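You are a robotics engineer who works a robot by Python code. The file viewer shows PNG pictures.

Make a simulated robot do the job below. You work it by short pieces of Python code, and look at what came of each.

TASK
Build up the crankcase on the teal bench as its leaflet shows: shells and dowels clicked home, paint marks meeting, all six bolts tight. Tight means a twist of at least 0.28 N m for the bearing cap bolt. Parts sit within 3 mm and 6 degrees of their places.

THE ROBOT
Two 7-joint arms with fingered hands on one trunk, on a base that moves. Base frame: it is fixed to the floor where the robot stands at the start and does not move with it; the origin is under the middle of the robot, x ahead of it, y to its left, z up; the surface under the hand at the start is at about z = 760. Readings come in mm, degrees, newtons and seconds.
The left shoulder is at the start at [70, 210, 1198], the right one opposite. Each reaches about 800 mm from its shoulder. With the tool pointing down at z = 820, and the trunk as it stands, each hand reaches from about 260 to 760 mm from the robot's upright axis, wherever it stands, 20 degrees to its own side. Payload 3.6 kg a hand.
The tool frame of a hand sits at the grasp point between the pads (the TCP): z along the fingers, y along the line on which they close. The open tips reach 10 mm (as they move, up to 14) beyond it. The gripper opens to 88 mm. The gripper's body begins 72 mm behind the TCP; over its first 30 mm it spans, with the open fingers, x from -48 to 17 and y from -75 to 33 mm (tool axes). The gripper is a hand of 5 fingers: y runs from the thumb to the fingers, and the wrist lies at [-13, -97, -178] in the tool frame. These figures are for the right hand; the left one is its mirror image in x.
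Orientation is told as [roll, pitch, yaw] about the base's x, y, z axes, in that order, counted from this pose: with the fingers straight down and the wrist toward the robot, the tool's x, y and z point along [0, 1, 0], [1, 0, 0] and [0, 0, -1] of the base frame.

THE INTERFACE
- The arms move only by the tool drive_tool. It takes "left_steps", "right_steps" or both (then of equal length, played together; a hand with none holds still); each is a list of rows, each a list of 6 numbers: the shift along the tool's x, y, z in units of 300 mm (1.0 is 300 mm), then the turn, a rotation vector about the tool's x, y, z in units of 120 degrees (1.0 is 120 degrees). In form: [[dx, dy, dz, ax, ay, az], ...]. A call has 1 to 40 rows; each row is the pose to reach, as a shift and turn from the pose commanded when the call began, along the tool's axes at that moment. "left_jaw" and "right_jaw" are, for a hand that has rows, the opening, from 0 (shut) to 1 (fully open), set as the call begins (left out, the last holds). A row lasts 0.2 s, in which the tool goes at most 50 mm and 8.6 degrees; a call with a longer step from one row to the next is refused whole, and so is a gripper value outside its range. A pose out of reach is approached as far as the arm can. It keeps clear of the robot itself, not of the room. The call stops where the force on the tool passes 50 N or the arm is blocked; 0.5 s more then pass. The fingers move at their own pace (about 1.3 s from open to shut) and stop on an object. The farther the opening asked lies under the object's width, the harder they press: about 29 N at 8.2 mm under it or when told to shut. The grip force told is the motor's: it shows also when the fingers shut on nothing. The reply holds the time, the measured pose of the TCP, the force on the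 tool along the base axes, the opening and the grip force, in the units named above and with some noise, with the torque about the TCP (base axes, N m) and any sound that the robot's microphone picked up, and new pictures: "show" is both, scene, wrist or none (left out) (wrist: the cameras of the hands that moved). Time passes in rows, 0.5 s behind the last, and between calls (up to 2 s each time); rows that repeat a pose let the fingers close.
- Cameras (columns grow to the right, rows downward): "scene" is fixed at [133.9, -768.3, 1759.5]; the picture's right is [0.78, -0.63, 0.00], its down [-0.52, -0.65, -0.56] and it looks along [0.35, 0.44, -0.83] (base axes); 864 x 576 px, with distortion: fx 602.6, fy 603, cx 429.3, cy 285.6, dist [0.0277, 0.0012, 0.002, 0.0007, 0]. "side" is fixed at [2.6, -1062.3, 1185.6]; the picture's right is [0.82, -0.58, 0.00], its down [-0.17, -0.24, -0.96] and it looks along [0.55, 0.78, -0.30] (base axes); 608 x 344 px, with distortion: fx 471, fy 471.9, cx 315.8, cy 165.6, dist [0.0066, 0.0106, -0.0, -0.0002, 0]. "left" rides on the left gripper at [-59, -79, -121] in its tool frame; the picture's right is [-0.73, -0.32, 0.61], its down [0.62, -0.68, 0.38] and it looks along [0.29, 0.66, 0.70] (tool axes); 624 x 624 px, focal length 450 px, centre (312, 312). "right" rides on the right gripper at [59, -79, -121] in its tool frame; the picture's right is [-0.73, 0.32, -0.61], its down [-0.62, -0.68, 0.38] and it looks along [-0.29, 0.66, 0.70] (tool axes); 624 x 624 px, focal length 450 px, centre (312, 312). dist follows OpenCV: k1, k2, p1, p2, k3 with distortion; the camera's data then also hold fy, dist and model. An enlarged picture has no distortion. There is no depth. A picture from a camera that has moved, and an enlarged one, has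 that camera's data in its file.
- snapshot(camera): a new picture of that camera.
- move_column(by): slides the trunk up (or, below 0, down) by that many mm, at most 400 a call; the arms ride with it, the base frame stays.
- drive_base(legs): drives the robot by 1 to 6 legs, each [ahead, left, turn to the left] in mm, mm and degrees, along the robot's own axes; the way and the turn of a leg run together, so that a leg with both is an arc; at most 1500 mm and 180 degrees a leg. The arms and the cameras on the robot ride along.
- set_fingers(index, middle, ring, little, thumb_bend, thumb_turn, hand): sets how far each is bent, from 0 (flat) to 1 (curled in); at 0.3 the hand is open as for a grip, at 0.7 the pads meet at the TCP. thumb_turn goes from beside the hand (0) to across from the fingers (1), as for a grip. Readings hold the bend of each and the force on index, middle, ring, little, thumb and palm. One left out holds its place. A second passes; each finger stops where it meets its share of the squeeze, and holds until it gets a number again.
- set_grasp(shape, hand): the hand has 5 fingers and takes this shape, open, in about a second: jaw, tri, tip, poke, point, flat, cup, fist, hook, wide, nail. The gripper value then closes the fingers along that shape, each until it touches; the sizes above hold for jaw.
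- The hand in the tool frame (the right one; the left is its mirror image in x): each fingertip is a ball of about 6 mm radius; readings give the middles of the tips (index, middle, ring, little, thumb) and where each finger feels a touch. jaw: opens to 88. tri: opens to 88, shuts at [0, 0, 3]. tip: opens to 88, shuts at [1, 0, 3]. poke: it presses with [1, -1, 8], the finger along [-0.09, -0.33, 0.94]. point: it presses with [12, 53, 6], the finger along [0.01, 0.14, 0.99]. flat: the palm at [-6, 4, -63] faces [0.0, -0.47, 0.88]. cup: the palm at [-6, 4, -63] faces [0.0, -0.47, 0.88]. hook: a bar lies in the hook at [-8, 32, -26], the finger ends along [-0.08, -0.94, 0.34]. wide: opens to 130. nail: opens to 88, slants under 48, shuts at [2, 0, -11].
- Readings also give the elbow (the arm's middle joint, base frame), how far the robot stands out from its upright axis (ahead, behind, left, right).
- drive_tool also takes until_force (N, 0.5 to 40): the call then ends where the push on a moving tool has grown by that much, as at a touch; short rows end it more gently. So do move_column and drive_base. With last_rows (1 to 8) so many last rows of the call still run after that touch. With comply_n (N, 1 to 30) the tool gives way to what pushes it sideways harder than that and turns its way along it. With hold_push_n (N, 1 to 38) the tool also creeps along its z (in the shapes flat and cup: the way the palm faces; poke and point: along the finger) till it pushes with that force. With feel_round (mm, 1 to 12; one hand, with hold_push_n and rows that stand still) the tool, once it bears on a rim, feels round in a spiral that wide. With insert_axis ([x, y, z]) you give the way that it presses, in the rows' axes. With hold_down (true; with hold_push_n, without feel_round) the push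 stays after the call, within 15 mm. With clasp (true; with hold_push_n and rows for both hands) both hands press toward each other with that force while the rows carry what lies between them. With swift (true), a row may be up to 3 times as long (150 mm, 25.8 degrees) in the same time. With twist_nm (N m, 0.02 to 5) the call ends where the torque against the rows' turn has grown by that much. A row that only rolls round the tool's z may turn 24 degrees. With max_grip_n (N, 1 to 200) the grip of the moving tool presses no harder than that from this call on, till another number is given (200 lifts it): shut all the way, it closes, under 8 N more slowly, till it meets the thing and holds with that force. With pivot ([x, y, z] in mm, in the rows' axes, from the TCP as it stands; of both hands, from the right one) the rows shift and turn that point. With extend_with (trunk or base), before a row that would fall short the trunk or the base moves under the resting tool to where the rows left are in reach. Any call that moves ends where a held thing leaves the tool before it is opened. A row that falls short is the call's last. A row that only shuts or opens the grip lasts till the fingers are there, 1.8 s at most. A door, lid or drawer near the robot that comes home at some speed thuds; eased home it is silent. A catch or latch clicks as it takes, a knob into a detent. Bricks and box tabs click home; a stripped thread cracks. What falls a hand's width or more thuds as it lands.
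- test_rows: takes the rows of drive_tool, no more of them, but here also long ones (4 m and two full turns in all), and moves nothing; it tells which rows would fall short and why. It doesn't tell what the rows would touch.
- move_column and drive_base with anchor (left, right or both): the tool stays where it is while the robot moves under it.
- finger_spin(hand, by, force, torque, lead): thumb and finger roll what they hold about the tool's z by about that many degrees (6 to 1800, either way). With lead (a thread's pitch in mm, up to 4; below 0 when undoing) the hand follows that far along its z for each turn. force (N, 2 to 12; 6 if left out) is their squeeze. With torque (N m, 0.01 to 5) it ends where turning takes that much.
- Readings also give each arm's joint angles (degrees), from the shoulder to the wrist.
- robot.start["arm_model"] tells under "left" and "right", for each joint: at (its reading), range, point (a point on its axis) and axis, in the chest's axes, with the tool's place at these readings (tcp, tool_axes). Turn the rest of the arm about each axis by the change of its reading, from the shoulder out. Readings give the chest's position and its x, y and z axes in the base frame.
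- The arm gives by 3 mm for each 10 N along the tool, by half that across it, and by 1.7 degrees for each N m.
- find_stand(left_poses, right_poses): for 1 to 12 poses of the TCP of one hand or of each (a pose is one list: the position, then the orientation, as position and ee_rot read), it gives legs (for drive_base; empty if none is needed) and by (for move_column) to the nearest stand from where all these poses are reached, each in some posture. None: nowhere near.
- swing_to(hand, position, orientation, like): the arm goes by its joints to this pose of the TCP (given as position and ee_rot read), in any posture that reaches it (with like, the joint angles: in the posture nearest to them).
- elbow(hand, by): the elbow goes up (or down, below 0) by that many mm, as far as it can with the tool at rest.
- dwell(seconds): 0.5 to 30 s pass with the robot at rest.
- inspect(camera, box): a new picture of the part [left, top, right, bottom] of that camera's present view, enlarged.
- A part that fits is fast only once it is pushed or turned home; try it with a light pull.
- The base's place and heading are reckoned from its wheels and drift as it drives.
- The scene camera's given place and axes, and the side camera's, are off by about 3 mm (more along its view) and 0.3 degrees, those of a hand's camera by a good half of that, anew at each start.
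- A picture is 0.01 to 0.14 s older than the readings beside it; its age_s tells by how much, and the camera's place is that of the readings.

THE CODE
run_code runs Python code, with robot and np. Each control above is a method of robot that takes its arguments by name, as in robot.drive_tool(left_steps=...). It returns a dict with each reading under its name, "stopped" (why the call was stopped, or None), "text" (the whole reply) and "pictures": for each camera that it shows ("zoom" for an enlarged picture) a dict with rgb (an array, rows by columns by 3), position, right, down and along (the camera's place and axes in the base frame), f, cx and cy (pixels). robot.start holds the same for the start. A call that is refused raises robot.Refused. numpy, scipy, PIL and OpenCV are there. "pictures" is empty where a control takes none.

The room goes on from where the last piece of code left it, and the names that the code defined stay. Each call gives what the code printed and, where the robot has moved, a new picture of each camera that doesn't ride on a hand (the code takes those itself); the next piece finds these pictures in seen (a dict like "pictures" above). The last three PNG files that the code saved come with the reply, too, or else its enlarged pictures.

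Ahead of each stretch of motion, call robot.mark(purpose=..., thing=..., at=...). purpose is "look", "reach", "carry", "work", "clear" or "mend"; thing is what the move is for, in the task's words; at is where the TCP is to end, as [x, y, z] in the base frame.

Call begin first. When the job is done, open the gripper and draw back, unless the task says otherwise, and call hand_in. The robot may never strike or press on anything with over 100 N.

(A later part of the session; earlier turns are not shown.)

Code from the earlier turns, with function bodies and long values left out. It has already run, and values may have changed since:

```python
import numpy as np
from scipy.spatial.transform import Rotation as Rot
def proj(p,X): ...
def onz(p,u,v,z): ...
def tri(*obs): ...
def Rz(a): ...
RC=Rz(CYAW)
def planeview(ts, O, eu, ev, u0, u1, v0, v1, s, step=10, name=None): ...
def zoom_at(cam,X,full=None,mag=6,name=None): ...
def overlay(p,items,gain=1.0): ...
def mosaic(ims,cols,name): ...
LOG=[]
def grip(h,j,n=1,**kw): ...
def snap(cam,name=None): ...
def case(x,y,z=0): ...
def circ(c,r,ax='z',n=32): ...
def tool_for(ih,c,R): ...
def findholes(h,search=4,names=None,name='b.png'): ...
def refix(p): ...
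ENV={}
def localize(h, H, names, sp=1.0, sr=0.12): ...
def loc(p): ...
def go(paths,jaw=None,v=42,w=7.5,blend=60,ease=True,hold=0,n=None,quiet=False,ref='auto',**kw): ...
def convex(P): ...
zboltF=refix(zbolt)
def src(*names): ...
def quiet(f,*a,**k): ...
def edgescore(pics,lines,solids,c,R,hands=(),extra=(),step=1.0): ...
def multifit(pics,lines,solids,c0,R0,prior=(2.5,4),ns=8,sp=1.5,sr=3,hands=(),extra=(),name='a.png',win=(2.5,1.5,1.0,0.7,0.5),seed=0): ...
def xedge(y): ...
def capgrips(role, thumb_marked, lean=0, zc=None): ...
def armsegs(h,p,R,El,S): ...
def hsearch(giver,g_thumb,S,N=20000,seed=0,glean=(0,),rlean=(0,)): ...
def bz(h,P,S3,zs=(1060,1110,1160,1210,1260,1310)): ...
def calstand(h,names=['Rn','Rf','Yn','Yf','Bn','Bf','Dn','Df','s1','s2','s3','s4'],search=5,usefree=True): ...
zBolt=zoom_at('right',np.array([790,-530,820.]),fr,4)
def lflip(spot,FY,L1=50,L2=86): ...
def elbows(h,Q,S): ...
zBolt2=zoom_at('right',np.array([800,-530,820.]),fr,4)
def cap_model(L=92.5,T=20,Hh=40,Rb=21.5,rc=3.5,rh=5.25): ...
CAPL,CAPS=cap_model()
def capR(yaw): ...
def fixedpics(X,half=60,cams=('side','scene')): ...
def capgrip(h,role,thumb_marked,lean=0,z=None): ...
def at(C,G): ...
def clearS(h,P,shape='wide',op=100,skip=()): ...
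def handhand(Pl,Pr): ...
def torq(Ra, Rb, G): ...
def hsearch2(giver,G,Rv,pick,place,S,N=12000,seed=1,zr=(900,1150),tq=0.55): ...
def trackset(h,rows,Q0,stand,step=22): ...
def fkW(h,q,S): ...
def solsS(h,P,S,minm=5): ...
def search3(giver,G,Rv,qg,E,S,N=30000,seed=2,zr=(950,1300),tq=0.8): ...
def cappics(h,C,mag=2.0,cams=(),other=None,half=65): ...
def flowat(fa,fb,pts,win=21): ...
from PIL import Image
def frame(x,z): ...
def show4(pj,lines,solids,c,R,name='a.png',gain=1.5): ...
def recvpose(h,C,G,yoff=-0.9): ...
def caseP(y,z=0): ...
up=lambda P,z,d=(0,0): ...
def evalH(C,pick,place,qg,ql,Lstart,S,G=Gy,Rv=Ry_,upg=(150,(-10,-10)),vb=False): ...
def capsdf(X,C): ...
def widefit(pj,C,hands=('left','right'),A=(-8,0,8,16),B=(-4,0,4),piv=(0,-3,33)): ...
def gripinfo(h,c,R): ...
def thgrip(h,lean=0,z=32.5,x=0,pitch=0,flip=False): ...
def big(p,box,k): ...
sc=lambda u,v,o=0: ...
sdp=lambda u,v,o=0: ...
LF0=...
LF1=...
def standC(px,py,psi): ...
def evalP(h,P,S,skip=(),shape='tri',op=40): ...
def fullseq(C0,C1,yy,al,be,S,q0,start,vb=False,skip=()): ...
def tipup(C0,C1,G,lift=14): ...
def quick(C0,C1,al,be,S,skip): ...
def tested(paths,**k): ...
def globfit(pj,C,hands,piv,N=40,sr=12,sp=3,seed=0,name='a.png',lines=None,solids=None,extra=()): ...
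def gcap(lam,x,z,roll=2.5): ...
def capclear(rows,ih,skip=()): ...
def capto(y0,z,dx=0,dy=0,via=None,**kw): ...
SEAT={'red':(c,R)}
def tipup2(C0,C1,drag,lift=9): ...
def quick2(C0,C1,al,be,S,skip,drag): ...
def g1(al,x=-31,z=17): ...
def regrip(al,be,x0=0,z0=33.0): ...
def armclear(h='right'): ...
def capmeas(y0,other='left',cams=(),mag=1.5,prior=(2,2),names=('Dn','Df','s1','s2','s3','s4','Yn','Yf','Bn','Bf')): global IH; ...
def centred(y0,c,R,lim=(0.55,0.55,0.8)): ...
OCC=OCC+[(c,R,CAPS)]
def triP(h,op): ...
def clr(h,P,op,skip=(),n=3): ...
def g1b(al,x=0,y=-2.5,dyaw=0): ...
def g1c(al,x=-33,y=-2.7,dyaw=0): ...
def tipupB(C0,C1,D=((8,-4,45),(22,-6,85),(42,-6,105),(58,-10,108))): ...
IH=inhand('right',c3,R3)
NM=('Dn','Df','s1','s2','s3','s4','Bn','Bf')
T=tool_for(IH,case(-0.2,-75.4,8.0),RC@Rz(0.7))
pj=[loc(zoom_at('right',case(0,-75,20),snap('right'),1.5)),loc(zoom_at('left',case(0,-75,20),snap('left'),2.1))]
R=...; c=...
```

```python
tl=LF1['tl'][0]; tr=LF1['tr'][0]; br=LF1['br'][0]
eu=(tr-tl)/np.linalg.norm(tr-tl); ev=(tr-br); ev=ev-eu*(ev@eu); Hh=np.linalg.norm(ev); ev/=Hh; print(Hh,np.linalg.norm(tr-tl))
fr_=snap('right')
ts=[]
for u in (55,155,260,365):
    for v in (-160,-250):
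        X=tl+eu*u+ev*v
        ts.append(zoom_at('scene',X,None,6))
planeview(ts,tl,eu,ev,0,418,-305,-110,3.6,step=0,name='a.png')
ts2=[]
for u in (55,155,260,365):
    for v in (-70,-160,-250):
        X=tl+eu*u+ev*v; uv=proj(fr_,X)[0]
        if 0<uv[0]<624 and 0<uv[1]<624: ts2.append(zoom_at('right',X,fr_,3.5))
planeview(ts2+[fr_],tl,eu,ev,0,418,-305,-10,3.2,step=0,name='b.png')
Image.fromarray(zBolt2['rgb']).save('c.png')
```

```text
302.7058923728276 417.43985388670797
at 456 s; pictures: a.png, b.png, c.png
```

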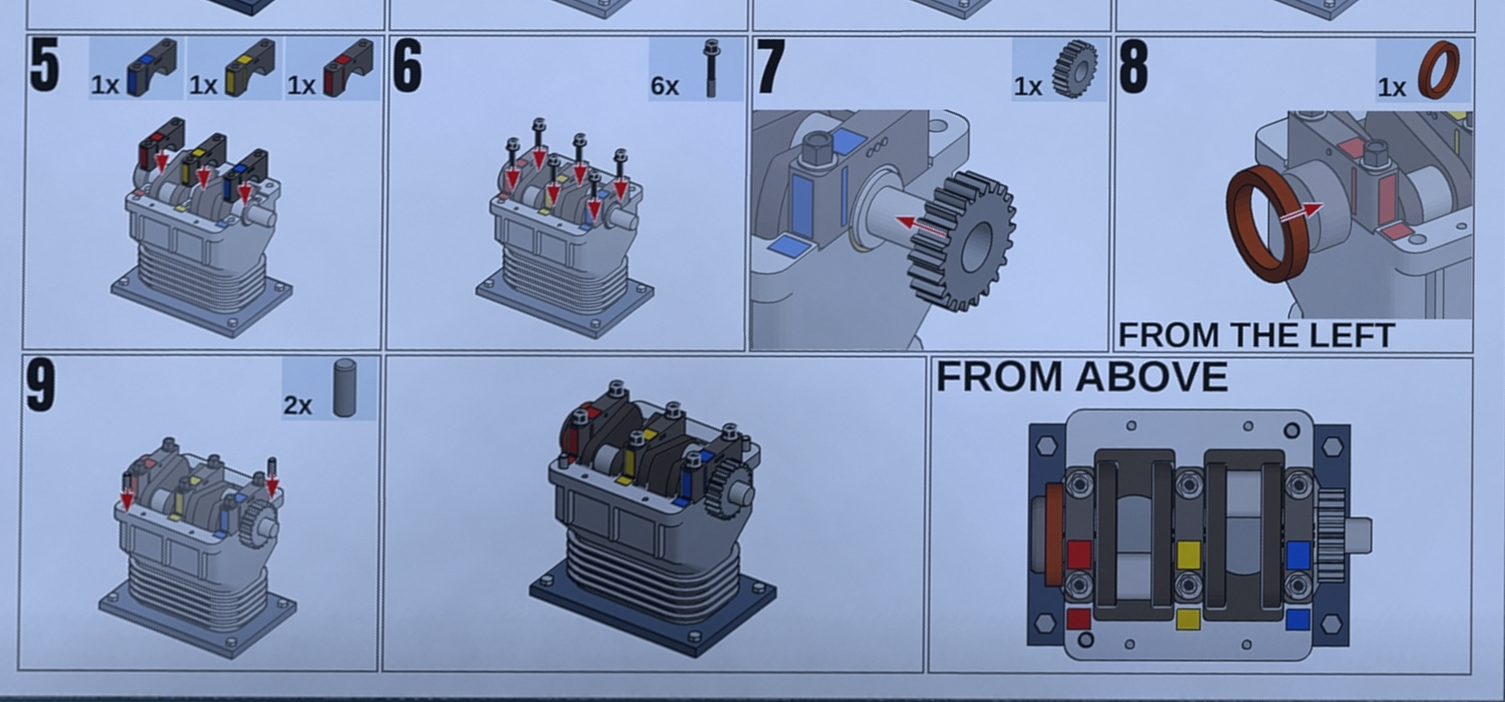

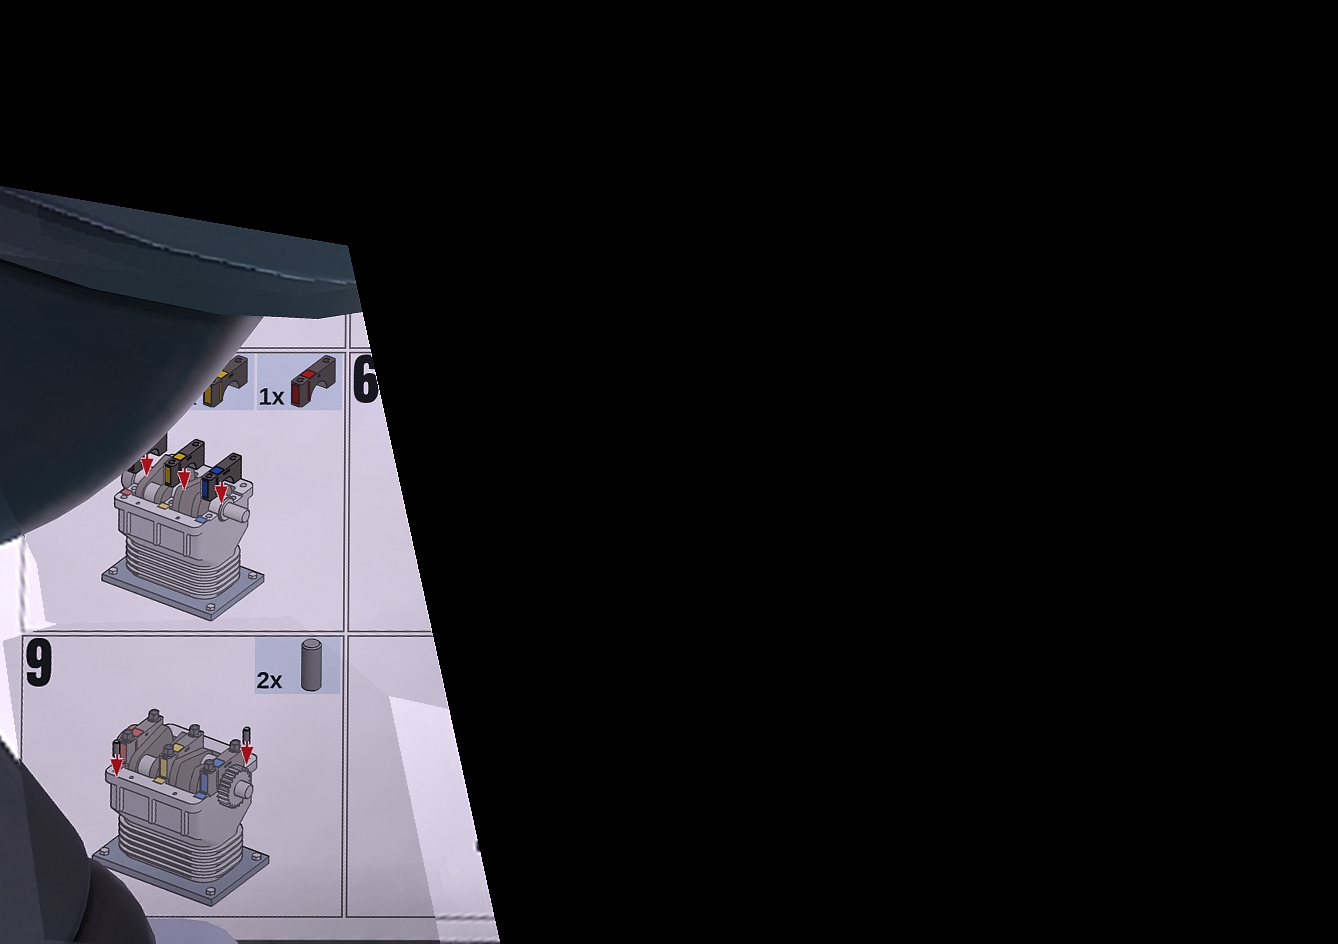

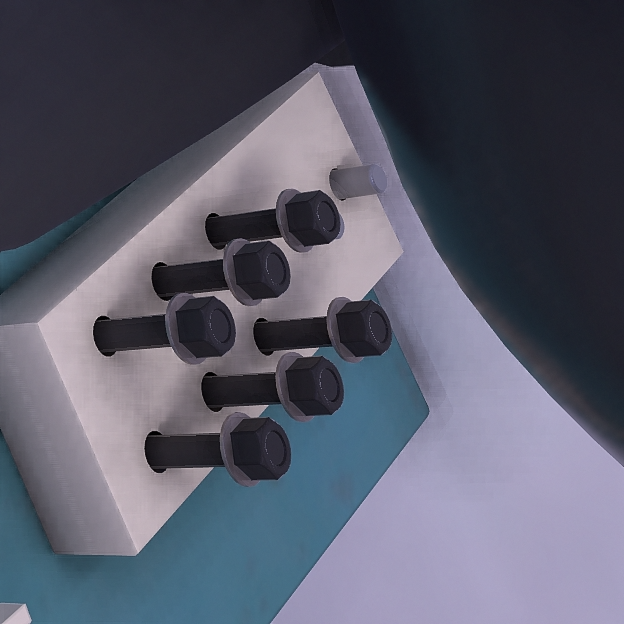

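```python
XR0=np.array([810,-530,815.])
zs_sc=zoom_at('scene',XR0,None,6); zs_sd=zoom_at('side',XR0,None,6)
Image.fromarray(zs_sc['rgb']).resize((1296,864),Image.BICUBIC).save('a.png'); Image.fromarray(zs_sd['rgb']).resize((1216,688),Image.BICUBIC).save('b.png')
for n in ['zBolt','zBolt2','zbolt','zboltF']:
    p=globals()[n]; print(n,p['cam'],p['rgb'].shape,np.round(refix(p)['position']),p['f'])
mosaic([Image.fromarray(globals()[n]['rgb']).resize((624,624)) for n in ['zBolt','zbolt']],2,'c.png')
print(zs_sc['rgb'].shape,zs_sd['rgb'].shape); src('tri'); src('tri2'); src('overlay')
```

```text
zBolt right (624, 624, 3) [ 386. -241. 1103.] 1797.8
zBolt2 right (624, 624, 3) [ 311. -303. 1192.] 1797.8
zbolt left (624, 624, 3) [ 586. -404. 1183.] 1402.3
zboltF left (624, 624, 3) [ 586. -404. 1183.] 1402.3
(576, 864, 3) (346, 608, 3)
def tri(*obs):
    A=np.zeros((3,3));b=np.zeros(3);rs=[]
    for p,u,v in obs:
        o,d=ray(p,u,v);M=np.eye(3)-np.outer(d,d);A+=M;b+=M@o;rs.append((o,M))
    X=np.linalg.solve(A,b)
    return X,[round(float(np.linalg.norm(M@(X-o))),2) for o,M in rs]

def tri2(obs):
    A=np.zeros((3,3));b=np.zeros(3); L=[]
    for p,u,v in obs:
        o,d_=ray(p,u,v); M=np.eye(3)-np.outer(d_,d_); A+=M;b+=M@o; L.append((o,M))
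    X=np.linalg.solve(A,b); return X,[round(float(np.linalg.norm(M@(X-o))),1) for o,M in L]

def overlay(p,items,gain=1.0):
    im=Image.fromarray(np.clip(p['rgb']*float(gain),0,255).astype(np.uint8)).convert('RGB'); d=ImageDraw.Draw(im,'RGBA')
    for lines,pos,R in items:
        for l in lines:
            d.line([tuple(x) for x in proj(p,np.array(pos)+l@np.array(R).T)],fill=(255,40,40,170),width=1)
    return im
at 456 s; pictures: a.png, b.png, c.png
```

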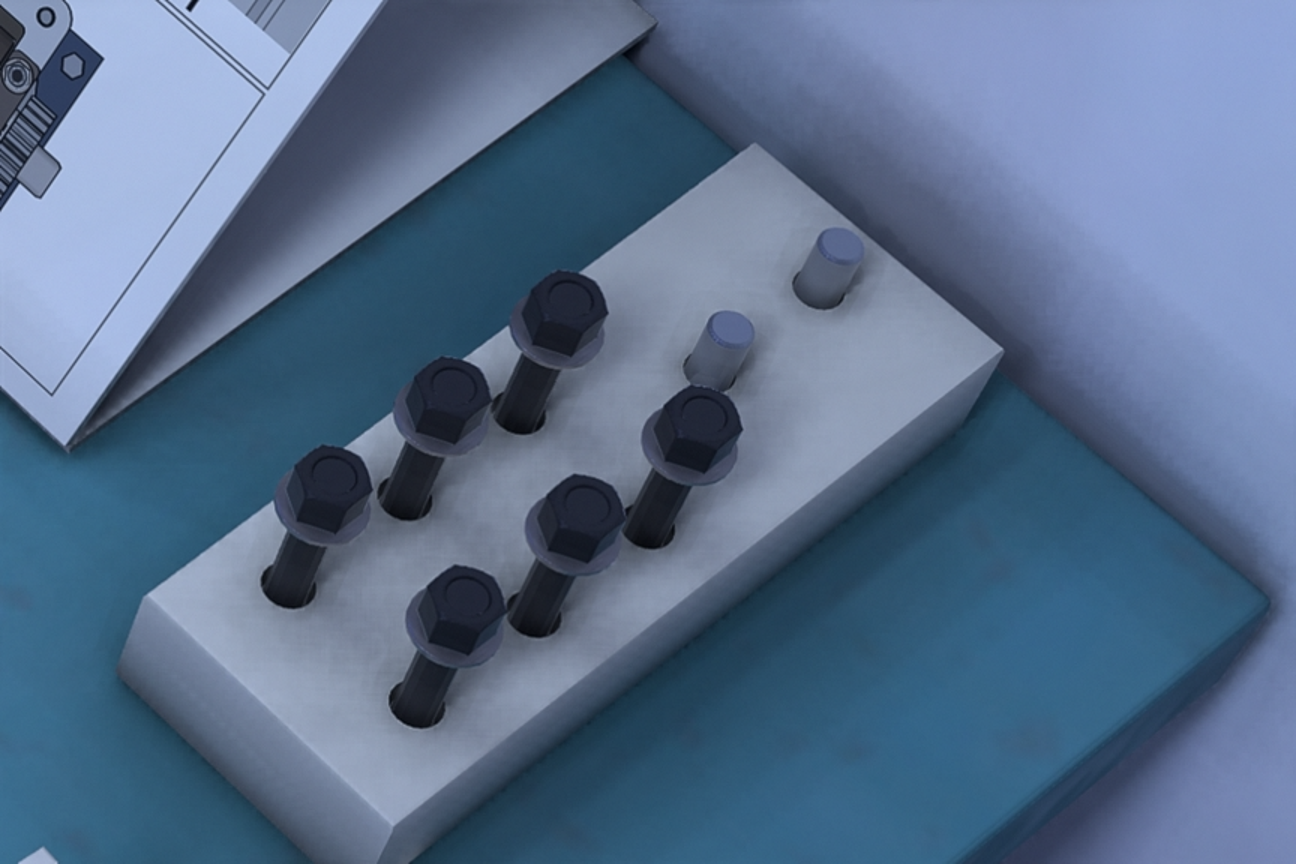

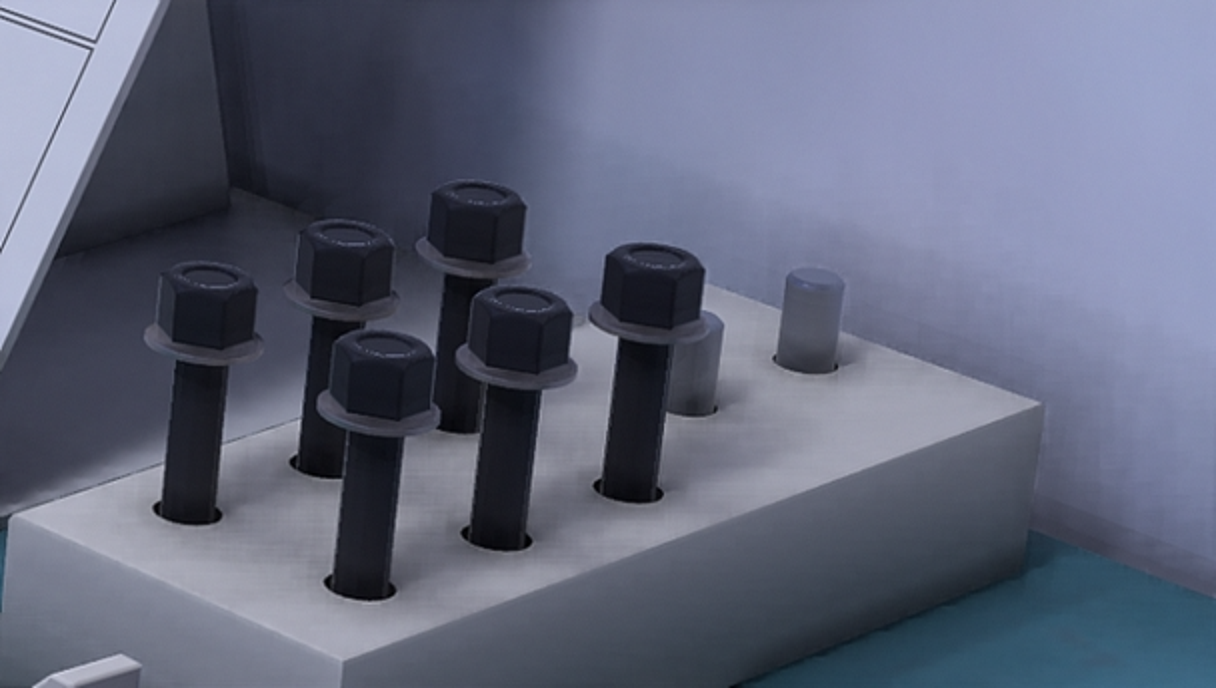

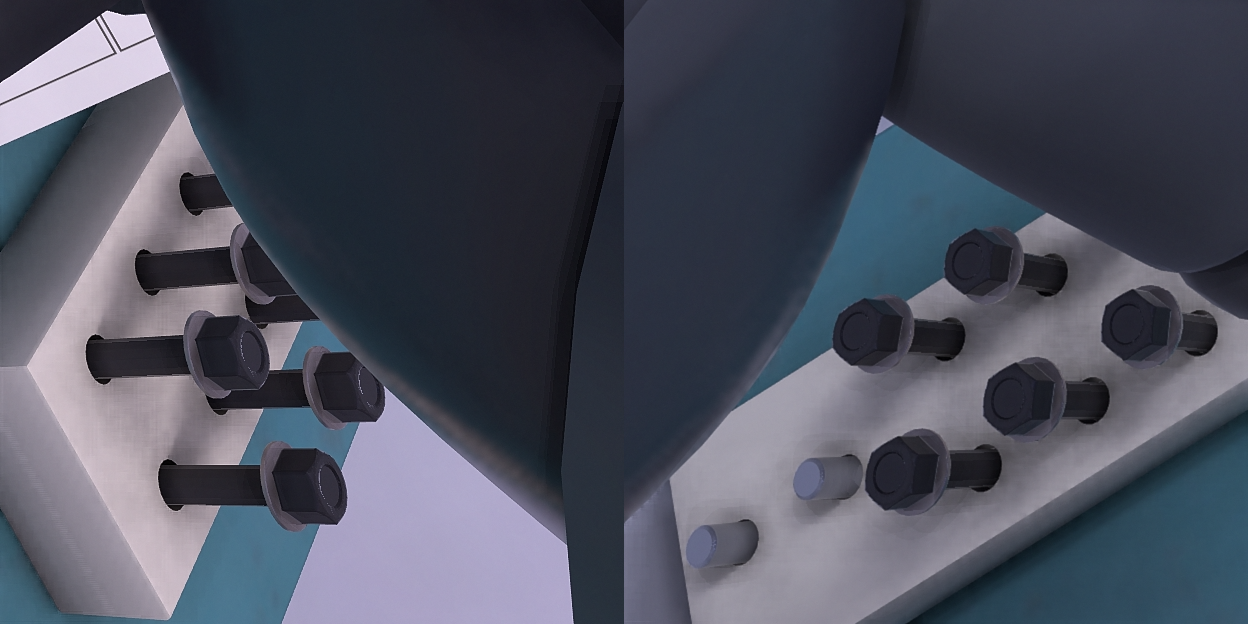

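```python
sc_={'A1':(334,471),'A2':(454,381),'A3':(571,294),'B1':(469,592),'B2':(587,501),'B3':(706,411),'D1':(730,327),'D2':(841,244)}
sd_={'A1':(208,273),'A2':(347,231),'A3':(479,192),'B1':(385,343),'B2':(523,299),'B3':(656,256),'D2':(815,276)}
zb_={'A1':(219,326),'A2':(274,270),'A3':(325,216),'B1':(274,449),'B2':(328,385),'B3':(376,328),'D2':(378,179)}
zl_={'A1':(501,326),'A2':(381,398),'A3':(263,472),'B2':(342,263),'B3':(230,335),'D1':(185,480),'D2':(77,546)}
zB2=refix(zBolt2); zBl=refix(zboltF); zB1=refix(zBolt)
BH={}
for k in sc_:
    obs=[(zs_sc,sc_[k][0]/1.5,sc_[k][1]/1.5)]
    if k in sd_: obs.append((zs_sd,sd_[k][0]/2,sd_[k][1]/2*346/344))
    if k in zb_: obs.append((zB2,*zb_[k]))
    if k in zl_: obs.append((zBl,*zl_[k]))
    X,res=tri(*obs); BH[k]=X; print(k,X,res)
hs={'A1':(289,586),'A2':(405,498),'A3':(520,413),'B1':(417,705),'B2':(535,614),'B3':(650,526),'D2':(819,288)}
hd={'A1':(188,511),'A2':(322,464),'B1':(360,586),'B2':(497,538),'B3':(628,489),'D2':(806,362)}
for k in hd: print('hole',k,tri((zs_sc,hs[k][0]/1.5,hs[k][1]/1.5),(zs_sd,hd[k][0]/2,hd[k][1]/2*346/344)))
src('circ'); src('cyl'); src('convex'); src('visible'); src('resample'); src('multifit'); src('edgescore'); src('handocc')
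```

```text
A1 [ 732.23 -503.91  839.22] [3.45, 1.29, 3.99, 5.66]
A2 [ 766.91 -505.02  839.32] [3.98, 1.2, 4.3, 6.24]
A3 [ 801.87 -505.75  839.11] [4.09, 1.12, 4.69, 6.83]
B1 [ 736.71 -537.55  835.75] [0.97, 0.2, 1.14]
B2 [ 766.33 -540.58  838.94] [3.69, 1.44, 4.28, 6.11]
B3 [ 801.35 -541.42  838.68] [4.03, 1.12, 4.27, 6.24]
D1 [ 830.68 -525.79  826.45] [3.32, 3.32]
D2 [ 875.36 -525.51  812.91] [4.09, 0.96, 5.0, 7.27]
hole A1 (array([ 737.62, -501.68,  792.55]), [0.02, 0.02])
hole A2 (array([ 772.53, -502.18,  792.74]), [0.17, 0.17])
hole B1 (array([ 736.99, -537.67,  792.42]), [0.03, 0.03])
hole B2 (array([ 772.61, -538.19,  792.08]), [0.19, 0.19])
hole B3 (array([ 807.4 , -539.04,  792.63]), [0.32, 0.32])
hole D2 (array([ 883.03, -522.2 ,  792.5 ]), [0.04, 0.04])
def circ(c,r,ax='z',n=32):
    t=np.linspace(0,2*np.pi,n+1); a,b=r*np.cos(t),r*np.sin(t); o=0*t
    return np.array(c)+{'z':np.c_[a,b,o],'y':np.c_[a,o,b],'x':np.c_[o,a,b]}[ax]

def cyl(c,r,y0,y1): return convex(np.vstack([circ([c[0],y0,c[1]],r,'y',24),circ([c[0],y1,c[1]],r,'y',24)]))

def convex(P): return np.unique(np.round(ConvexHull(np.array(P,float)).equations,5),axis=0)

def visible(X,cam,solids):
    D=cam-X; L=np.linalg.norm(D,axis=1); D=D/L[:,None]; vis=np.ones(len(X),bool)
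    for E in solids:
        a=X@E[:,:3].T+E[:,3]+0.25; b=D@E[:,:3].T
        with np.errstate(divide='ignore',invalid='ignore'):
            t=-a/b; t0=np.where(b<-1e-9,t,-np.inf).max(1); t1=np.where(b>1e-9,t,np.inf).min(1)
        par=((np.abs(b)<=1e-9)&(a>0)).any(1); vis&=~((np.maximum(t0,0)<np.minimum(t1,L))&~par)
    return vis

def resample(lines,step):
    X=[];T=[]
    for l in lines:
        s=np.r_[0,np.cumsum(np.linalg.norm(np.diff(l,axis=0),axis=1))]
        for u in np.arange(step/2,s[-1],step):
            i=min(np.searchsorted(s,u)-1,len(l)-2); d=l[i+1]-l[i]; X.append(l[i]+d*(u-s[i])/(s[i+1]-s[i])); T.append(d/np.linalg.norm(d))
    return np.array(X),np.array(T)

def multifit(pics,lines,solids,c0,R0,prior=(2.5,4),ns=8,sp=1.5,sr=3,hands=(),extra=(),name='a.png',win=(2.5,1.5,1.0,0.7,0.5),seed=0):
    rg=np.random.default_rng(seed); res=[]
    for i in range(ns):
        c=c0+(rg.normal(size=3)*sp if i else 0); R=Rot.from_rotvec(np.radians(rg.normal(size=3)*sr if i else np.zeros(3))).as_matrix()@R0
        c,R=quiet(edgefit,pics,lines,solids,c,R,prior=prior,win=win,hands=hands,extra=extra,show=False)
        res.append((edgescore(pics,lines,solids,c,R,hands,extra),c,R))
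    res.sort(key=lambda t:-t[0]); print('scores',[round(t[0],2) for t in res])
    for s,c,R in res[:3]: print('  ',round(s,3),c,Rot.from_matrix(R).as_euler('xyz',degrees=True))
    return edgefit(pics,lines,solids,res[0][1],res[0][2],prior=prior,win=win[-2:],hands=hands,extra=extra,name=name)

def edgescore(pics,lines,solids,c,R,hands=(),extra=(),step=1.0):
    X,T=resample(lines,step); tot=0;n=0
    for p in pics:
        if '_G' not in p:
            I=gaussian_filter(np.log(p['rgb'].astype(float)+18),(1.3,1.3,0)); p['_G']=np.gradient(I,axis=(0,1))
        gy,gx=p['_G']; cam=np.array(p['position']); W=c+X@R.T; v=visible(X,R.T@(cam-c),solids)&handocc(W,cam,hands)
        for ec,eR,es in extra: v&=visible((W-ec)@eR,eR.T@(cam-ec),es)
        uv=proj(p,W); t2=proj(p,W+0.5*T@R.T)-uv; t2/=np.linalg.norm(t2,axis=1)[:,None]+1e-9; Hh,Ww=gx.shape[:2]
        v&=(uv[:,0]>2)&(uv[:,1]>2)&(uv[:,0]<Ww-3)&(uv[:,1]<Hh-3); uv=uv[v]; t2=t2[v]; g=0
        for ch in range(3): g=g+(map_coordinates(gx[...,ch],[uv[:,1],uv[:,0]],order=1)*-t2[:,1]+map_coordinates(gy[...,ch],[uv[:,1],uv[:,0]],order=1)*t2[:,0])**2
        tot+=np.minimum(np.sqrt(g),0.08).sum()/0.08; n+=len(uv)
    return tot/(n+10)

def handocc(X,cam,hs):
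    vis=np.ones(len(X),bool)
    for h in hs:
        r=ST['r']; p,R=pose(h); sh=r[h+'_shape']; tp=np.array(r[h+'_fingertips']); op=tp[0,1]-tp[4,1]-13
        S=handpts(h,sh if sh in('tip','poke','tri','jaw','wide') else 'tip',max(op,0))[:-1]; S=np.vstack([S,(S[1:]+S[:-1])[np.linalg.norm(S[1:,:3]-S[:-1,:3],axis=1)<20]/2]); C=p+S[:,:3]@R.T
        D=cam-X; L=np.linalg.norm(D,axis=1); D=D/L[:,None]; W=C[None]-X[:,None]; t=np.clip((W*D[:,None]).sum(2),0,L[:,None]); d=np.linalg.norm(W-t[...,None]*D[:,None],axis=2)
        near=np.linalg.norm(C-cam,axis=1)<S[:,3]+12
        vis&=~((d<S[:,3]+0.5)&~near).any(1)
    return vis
at 456 s; pictures: none, as the robot has not moved
```

```python
zs_sd_=zs_sd
for k in sc_:
    obs=[(zs_sc,sc_[k][0]/1.5,sc_[k][1]/1.5)]
    if k in sd_: obs.append((zs_sd,sd_[k][0]/2,sd_[k][1]/2*346/344))
    if len(obs)==2: BH[k]=tri(*obs)[0]
BH['D1']=onz(zs_sc,sc_['D1'][0]/1.5,sc_['D1'][1]/1.5,BH['D2'][2])
for k in BH: print(k,BH[k])
def boltmodel(af=14,hh=11.2,rw=9.5,tw=1.6,rs=4.4,L=30):
    # origin: centre of head top, z up; flats' normals at 0,60,.. deg
    Rr6=af/2/np.cos(np.pi/6); a=np.radians(np.arange(30,391,60)); hx=np.c_[Rr6*np.cos(a),Rr6*np.sin(a)]
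    ln=[np.array([[x,y,-1.2],[x,y,-hh]]) for x,y in hx[:6]]
    ln.append(np.c_[hx,np.full(7,-hh)]); ln.append(np.c_[hx*0.985,np.full(7,-0.7)])
    ln.append(circ([0,0,-hh-tw],rw)); ln.append(circ([0,0,-hh],rw))
    so=[convex(np.vstack([np.c_[hx,np.full(7,-hh)],np.c_[hx,np.full(7,-0.9)]])),convex(np.vstack([circ([0,0,-hh],rw),circ([0,0,-hh-tw],rw)])),convex(np.vstack([circ([0,0,-hh],rs),circ([0,0,-hh-tw-L],rs)]))]
    return ln,so
def shanklines(p,c,R,rs=4.4,z0=-14,z1=-40):
    v=R.T@(np.array(p['position'])-c); n=np.array([-v[1],v[0],0]); n/=np.linalg.norm(n)
    return [np.array([n*s*rs+[0,0,z0],n*s*rs+[0,0,z1]]) for s in (1,-1)]
ln,so=boltmodel()
ims=[]
for p in (zs_sc,zs_sd,zB2):
    it=[]
    for k in ('A1','A2','A3','B1','B2','B3'):
        it.append((ln+shanklines(p,BH[k],np.eye(3)),BH[k],np.eye(3)))
    ims.append(overlay(p,it,1.6))
ims[0].resize((1296,864),Image.BICUBIC).save('a.png'); ims[1].resize((1216,692),Image.BICUBIC).save('b.png'); ims[2].resize((936,936),Image.BICUBIC).save('c.png')
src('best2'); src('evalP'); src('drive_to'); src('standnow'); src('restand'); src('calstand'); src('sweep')
print([l for l in LOG[-1].split('\n') if 'stands out' in l])
```

```text
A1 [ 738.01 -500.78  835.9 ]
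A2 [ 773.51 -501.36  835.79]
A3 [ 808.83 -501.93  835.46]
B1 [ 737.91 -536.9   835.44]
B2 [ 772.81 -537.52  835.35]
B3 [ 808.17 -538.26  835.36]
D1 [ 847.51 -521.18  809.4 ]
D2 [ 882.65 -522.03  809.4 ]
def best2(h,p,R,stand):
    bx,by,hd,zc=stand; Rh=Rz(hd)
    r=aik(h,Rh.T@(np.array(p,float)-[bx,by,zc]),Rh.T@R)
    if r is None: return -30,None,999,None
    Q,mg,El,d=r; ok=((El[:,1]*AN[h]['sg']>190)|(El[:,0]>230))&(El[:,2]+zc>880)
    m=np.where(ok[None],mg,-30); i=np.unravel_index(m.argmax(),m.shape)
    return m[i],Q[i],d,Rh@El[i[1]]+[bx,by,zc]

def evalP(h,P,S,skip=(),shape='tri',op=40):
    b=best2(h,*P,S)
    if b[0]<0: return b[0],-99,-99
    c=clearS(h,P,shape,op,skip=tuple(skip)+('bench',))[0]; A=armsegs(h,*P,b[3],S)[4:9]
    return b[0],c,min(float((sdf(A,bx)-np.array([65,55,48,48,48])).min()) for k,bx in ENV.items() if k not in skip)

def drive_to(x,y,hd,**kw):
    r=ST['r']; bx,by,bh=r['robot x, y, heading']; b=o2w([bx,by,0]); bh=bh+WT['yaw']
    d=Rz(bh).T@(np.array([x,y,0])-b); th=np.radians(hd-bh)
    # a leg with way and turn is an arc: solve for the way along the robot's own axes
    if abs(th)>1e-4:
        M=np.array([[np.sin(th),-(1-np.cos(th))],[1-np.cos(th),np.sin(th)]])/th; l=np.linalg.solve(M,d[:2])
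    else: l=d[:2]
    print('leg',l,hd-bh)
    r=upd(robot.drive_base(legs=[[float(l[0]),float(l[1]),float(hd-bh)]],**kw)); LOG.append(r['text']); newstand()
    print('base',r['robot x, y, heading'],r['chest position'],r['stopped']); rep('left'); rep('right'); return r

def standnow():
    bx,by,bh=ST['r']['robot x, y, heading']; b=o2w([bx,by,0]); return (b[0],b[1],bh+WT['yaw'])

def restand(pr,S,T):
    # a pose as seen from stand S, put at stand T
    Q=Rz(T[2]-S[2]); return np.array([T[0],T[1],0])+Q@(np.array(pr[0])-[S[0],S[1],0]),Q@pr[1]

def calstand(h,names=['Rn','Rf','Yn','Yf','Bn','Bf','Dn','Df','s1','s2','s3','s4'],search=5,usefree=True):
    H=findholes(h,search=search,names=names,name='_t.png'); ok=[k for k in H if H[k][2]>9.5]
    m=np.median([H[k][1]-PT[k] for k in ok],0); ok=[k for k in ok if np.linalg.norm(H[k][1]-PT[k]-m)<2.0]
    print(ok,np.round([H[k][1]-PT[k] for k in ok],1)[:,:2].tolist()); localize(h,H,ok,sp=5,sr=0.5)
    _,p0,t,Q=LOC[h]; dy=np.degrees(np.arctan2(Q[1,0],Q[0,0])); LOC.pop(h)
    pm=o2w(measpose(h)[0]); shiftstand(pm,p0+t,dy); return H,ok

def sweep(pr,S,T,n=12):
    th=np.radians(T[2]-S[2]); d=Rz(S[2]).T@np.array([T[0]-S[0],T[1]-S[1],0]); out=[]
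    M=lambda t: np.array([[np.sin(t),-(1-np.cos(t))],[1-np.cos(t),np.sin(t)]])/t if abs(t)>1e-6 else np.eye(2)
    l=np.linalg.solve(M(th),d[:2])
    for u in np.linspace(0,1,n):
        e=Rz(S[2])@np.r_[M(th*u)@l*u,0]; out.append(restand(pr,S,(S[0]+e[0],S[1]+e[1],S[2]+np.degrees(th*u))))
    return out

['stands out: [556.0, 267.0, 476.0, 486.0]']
at 456 s; pictures: a.png, b.png, c.png
```

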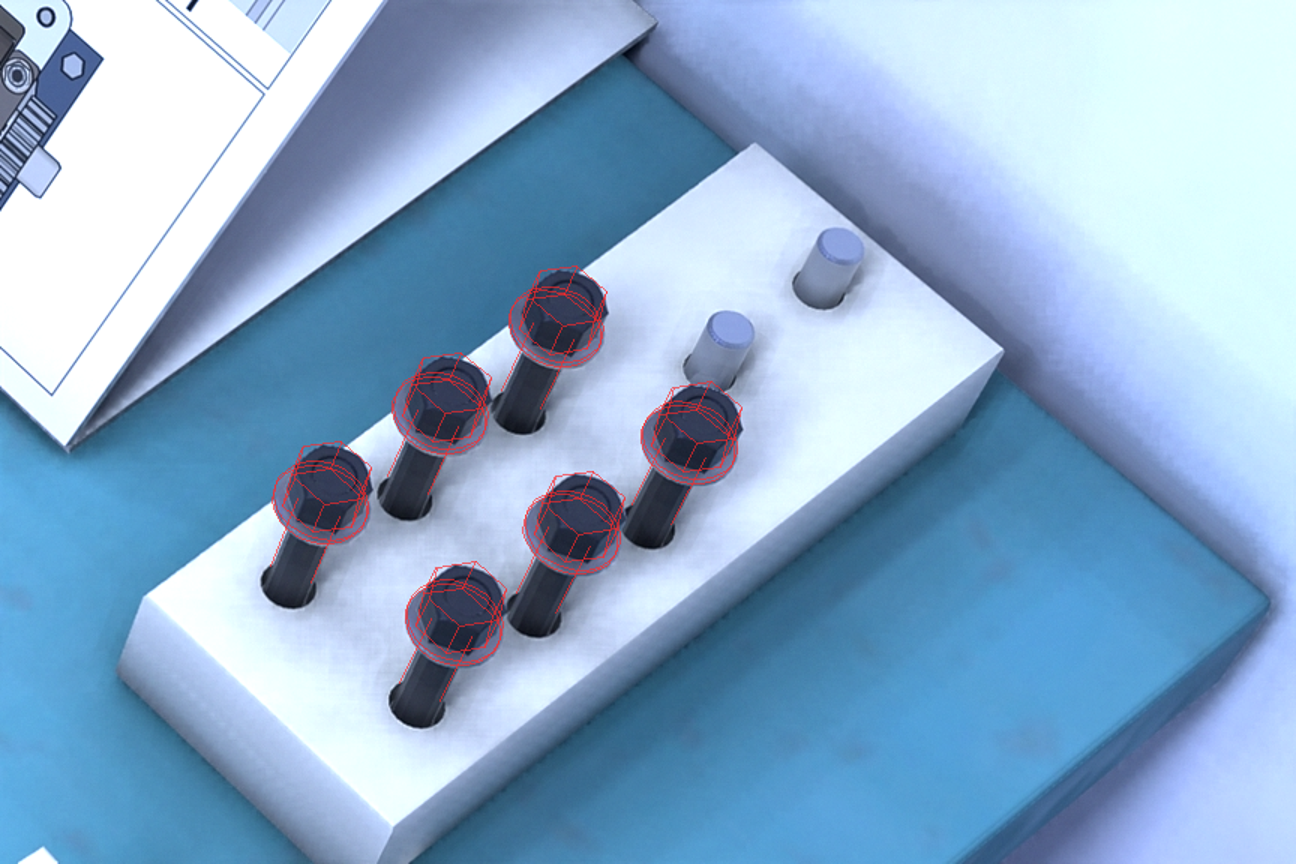

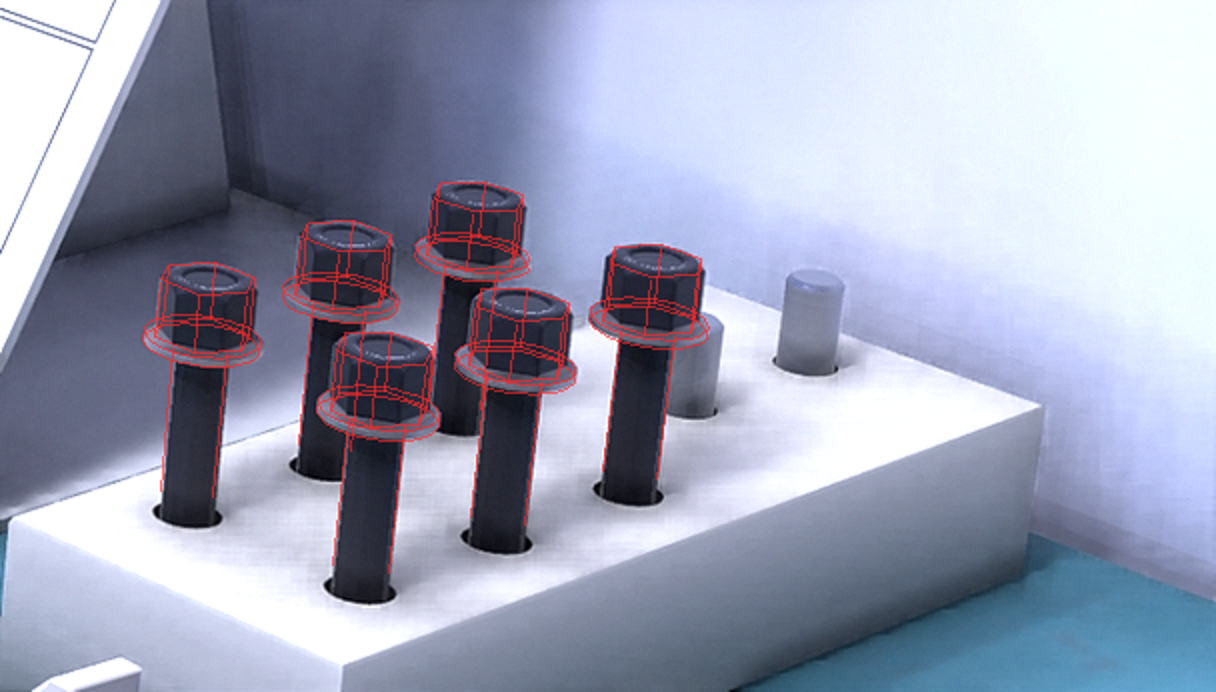

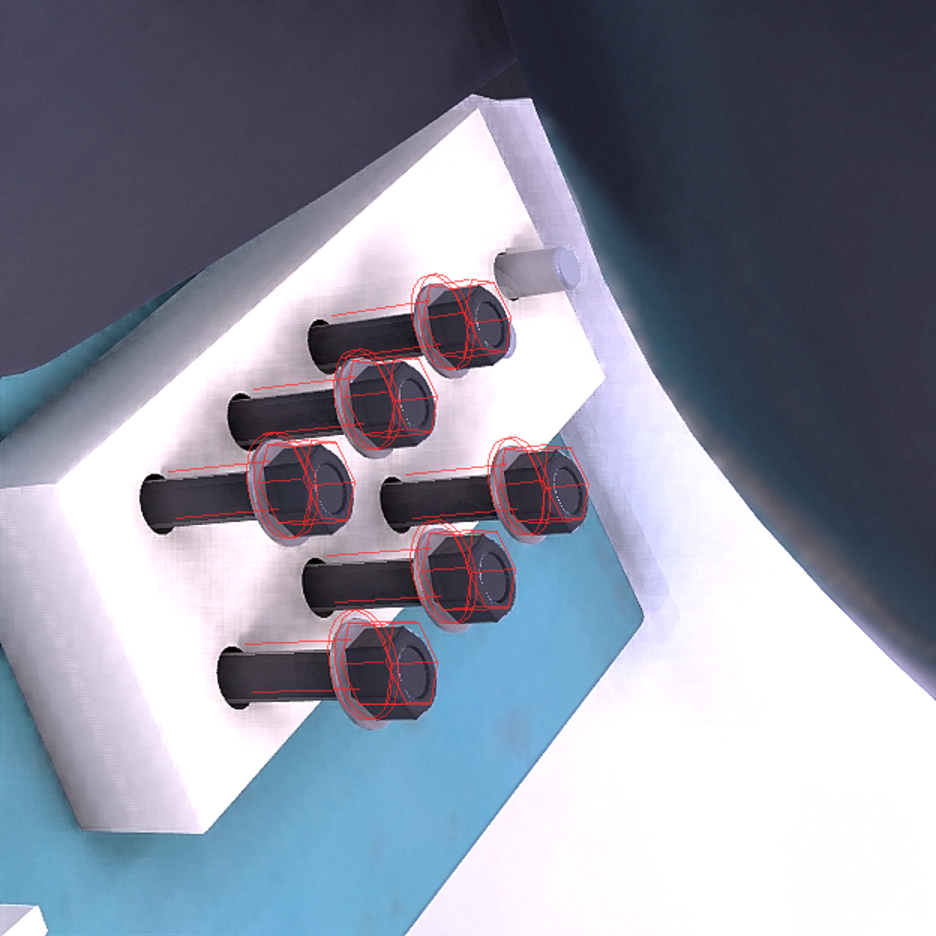

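```python
for k in ('A1','A2','A3','B1','B2','B3'):
    s=[edgescore([zs_sc,zs_sd],ln[:8],so,BH[k],Rz(a),step=0.5) for a in range(0,60,3)]
    print(k,3*int(np.argmax(s)),np.round(s,2))
import re
seen_=[]
for t in LOG:
    m=re.search(r'robot x, y, heading: \[(.*?)\]',t)
    if m:
        v=tuple(int(round(float(x)/5)*5) for x in m.group(1).split(','))
        if not seen_ or max(abs(a-b) for a,b in zip(v,seen_[-1]))>5: seen_.append(v)
print(seen_)
print(LOG[-1])
fs=snap('scene'); fd=snap('side')
Image.fromarray(np.clip(fs['rgb']*1.8,0,255).astype(np.uint8)).resize((1296,864),Image.BICUBIC).save('a.png')
Image.fromarray(np.clip(fd['rgb']*2.2,0,255).astype(np.uint8)).resize((1216,688),Image.BICUBIC).save('b.png')
Image.fromarray(np.clip(snap('left')['rgb']*1.8,0,255).astype(np.uint8)).save('c.png')
```

```text
A1 33 [0.67 0.66 0.66 0.68 0.69 0.69 0.69 0.71 0.74 0.75 0.78 0.8  0.76 0.72 0.7  0.69 0.67 0.67 0.67 0.68]
A2 30 [0.65 0.66 0.66 0.66 0.66 0.66 0.68 0.71 0.74 0.76 0.81 0.79 0.74 0.73 0.72 0.71 0.7  0.69 0.68 0.66]
A3 30 [0.7  0.71 0.7  0.7  0.71 0.73 0.75 0.78 0.8  0.84 0.85 0.82 0.79 0.77 0.75 0.73 0.72 0.72 0.7  0.7 ]
B1 30 [0.68 0.7  0.7  0.71 0.72 0.72 0.72 0.75 0.8  0.86 0.87 0.83 0.79 0.77 0.76 0.74 0.71 0.67 0.67 0.67]
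B2 30 [0.69 0.69 0.69 0.7  0.71 0.71 0.73 0.77 0.8  0.84 0.87 0.83 0.78 0.76 0.75 0.73 0.72 0.69 0.67 0.68]
B3 27 [0.73 0.7  0.7  0.73 0.73 0.73 0.75 0.78 0.8  0.86 0.85 0.82 0.8  0.77 0.76 0.75 0.75 0.73 0.72 0.72]
[(0, 5, 0), (140, 100, -20), (135, -125, -65), (15, -85, 0), (160, 105, -20), (35, 5, -10)]
clock: 456.3
left_position: [542.2, 14.2, 1011.3]
left_ee_rot: [0.2, -0.2, -94.4]
left_force: [-0.4, 0.5, -0.4]
left_mean force: [-0.15, 0.19, -0.05]
left_torque: [-0.04, 0.0, 0.01]
left_gripper_width: 57.4
left_finger_force: 0.1
left_shape: tip
left_bend: [0.43, 0.93, 0.95, 0.96, 0.43, 1.0]
left_finger forces: [0.0, 0.0, 0.1, 0.0, 0.1, 0.0]
left_fingertips: [[0.4, 35.4, 3.4], [6.6, -2.9, -39.9], [21.0, -5.4, -47.2], [31.0, -7.3, -51.1], [0.0, -35.5, 1.7]]
left_joint angles: [94.1, 45.5, -86.8, 99.4, 113.9, -63.9, -34.7]
left_elbow: [404.5, 357.7, 1159.9]
right_position: [491.8, -160.2, 970.7]
right_ee_rot: [-6.2, -2.7, 87.6]
right_force: [0.5, -0.2, -0.1]
right_mean force: [-0.1, -0.14, -1.06]
right_torque: [0.01, 0.01, 0.03]
right_gripper_width: 31.0
right_finger_force: 0.1
right_shape: tri
right_bend: [0.57, 0.56, 0.96, 0.97, 0.55, 1.0]
right_finger forces: [0.0, 0.0, 0.0, 0.0, 0.1, 0.1]
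right_fingertips: [[6.9, 20.4, 3.1], [-7.1, 20.4, 3.3], [-21.0, -6.5, -48.1], [-30.1, -6.6, -52.7], [-1.3, -22.1, 1.7]]
right_joint angles: [75.5, 46.4, -70.4, 105.0, 104.9, -67.3, -45.0]
right_elbow: [259.8, -455.7, 1094.2]
right joints allow a turn about the tool's z of: [220.0, -70.0]
trunk travel left (down, up): [-674.0, 266.0]
robot x, y, heading: [35.7, 2.6, -9.5]
stands out: [556.0, 267.0, 476.0, 486.0]
chest position: [37.4, 2.3, 1141.5]
chest axes: [[0.9865, -0.1635, -0.0031], [0.1635, 0.9865, 0.0], [0.0031, -0.0005, 1.0]]
heard: snap
at 456 s; pictures: a.png, b.png, c.png
```

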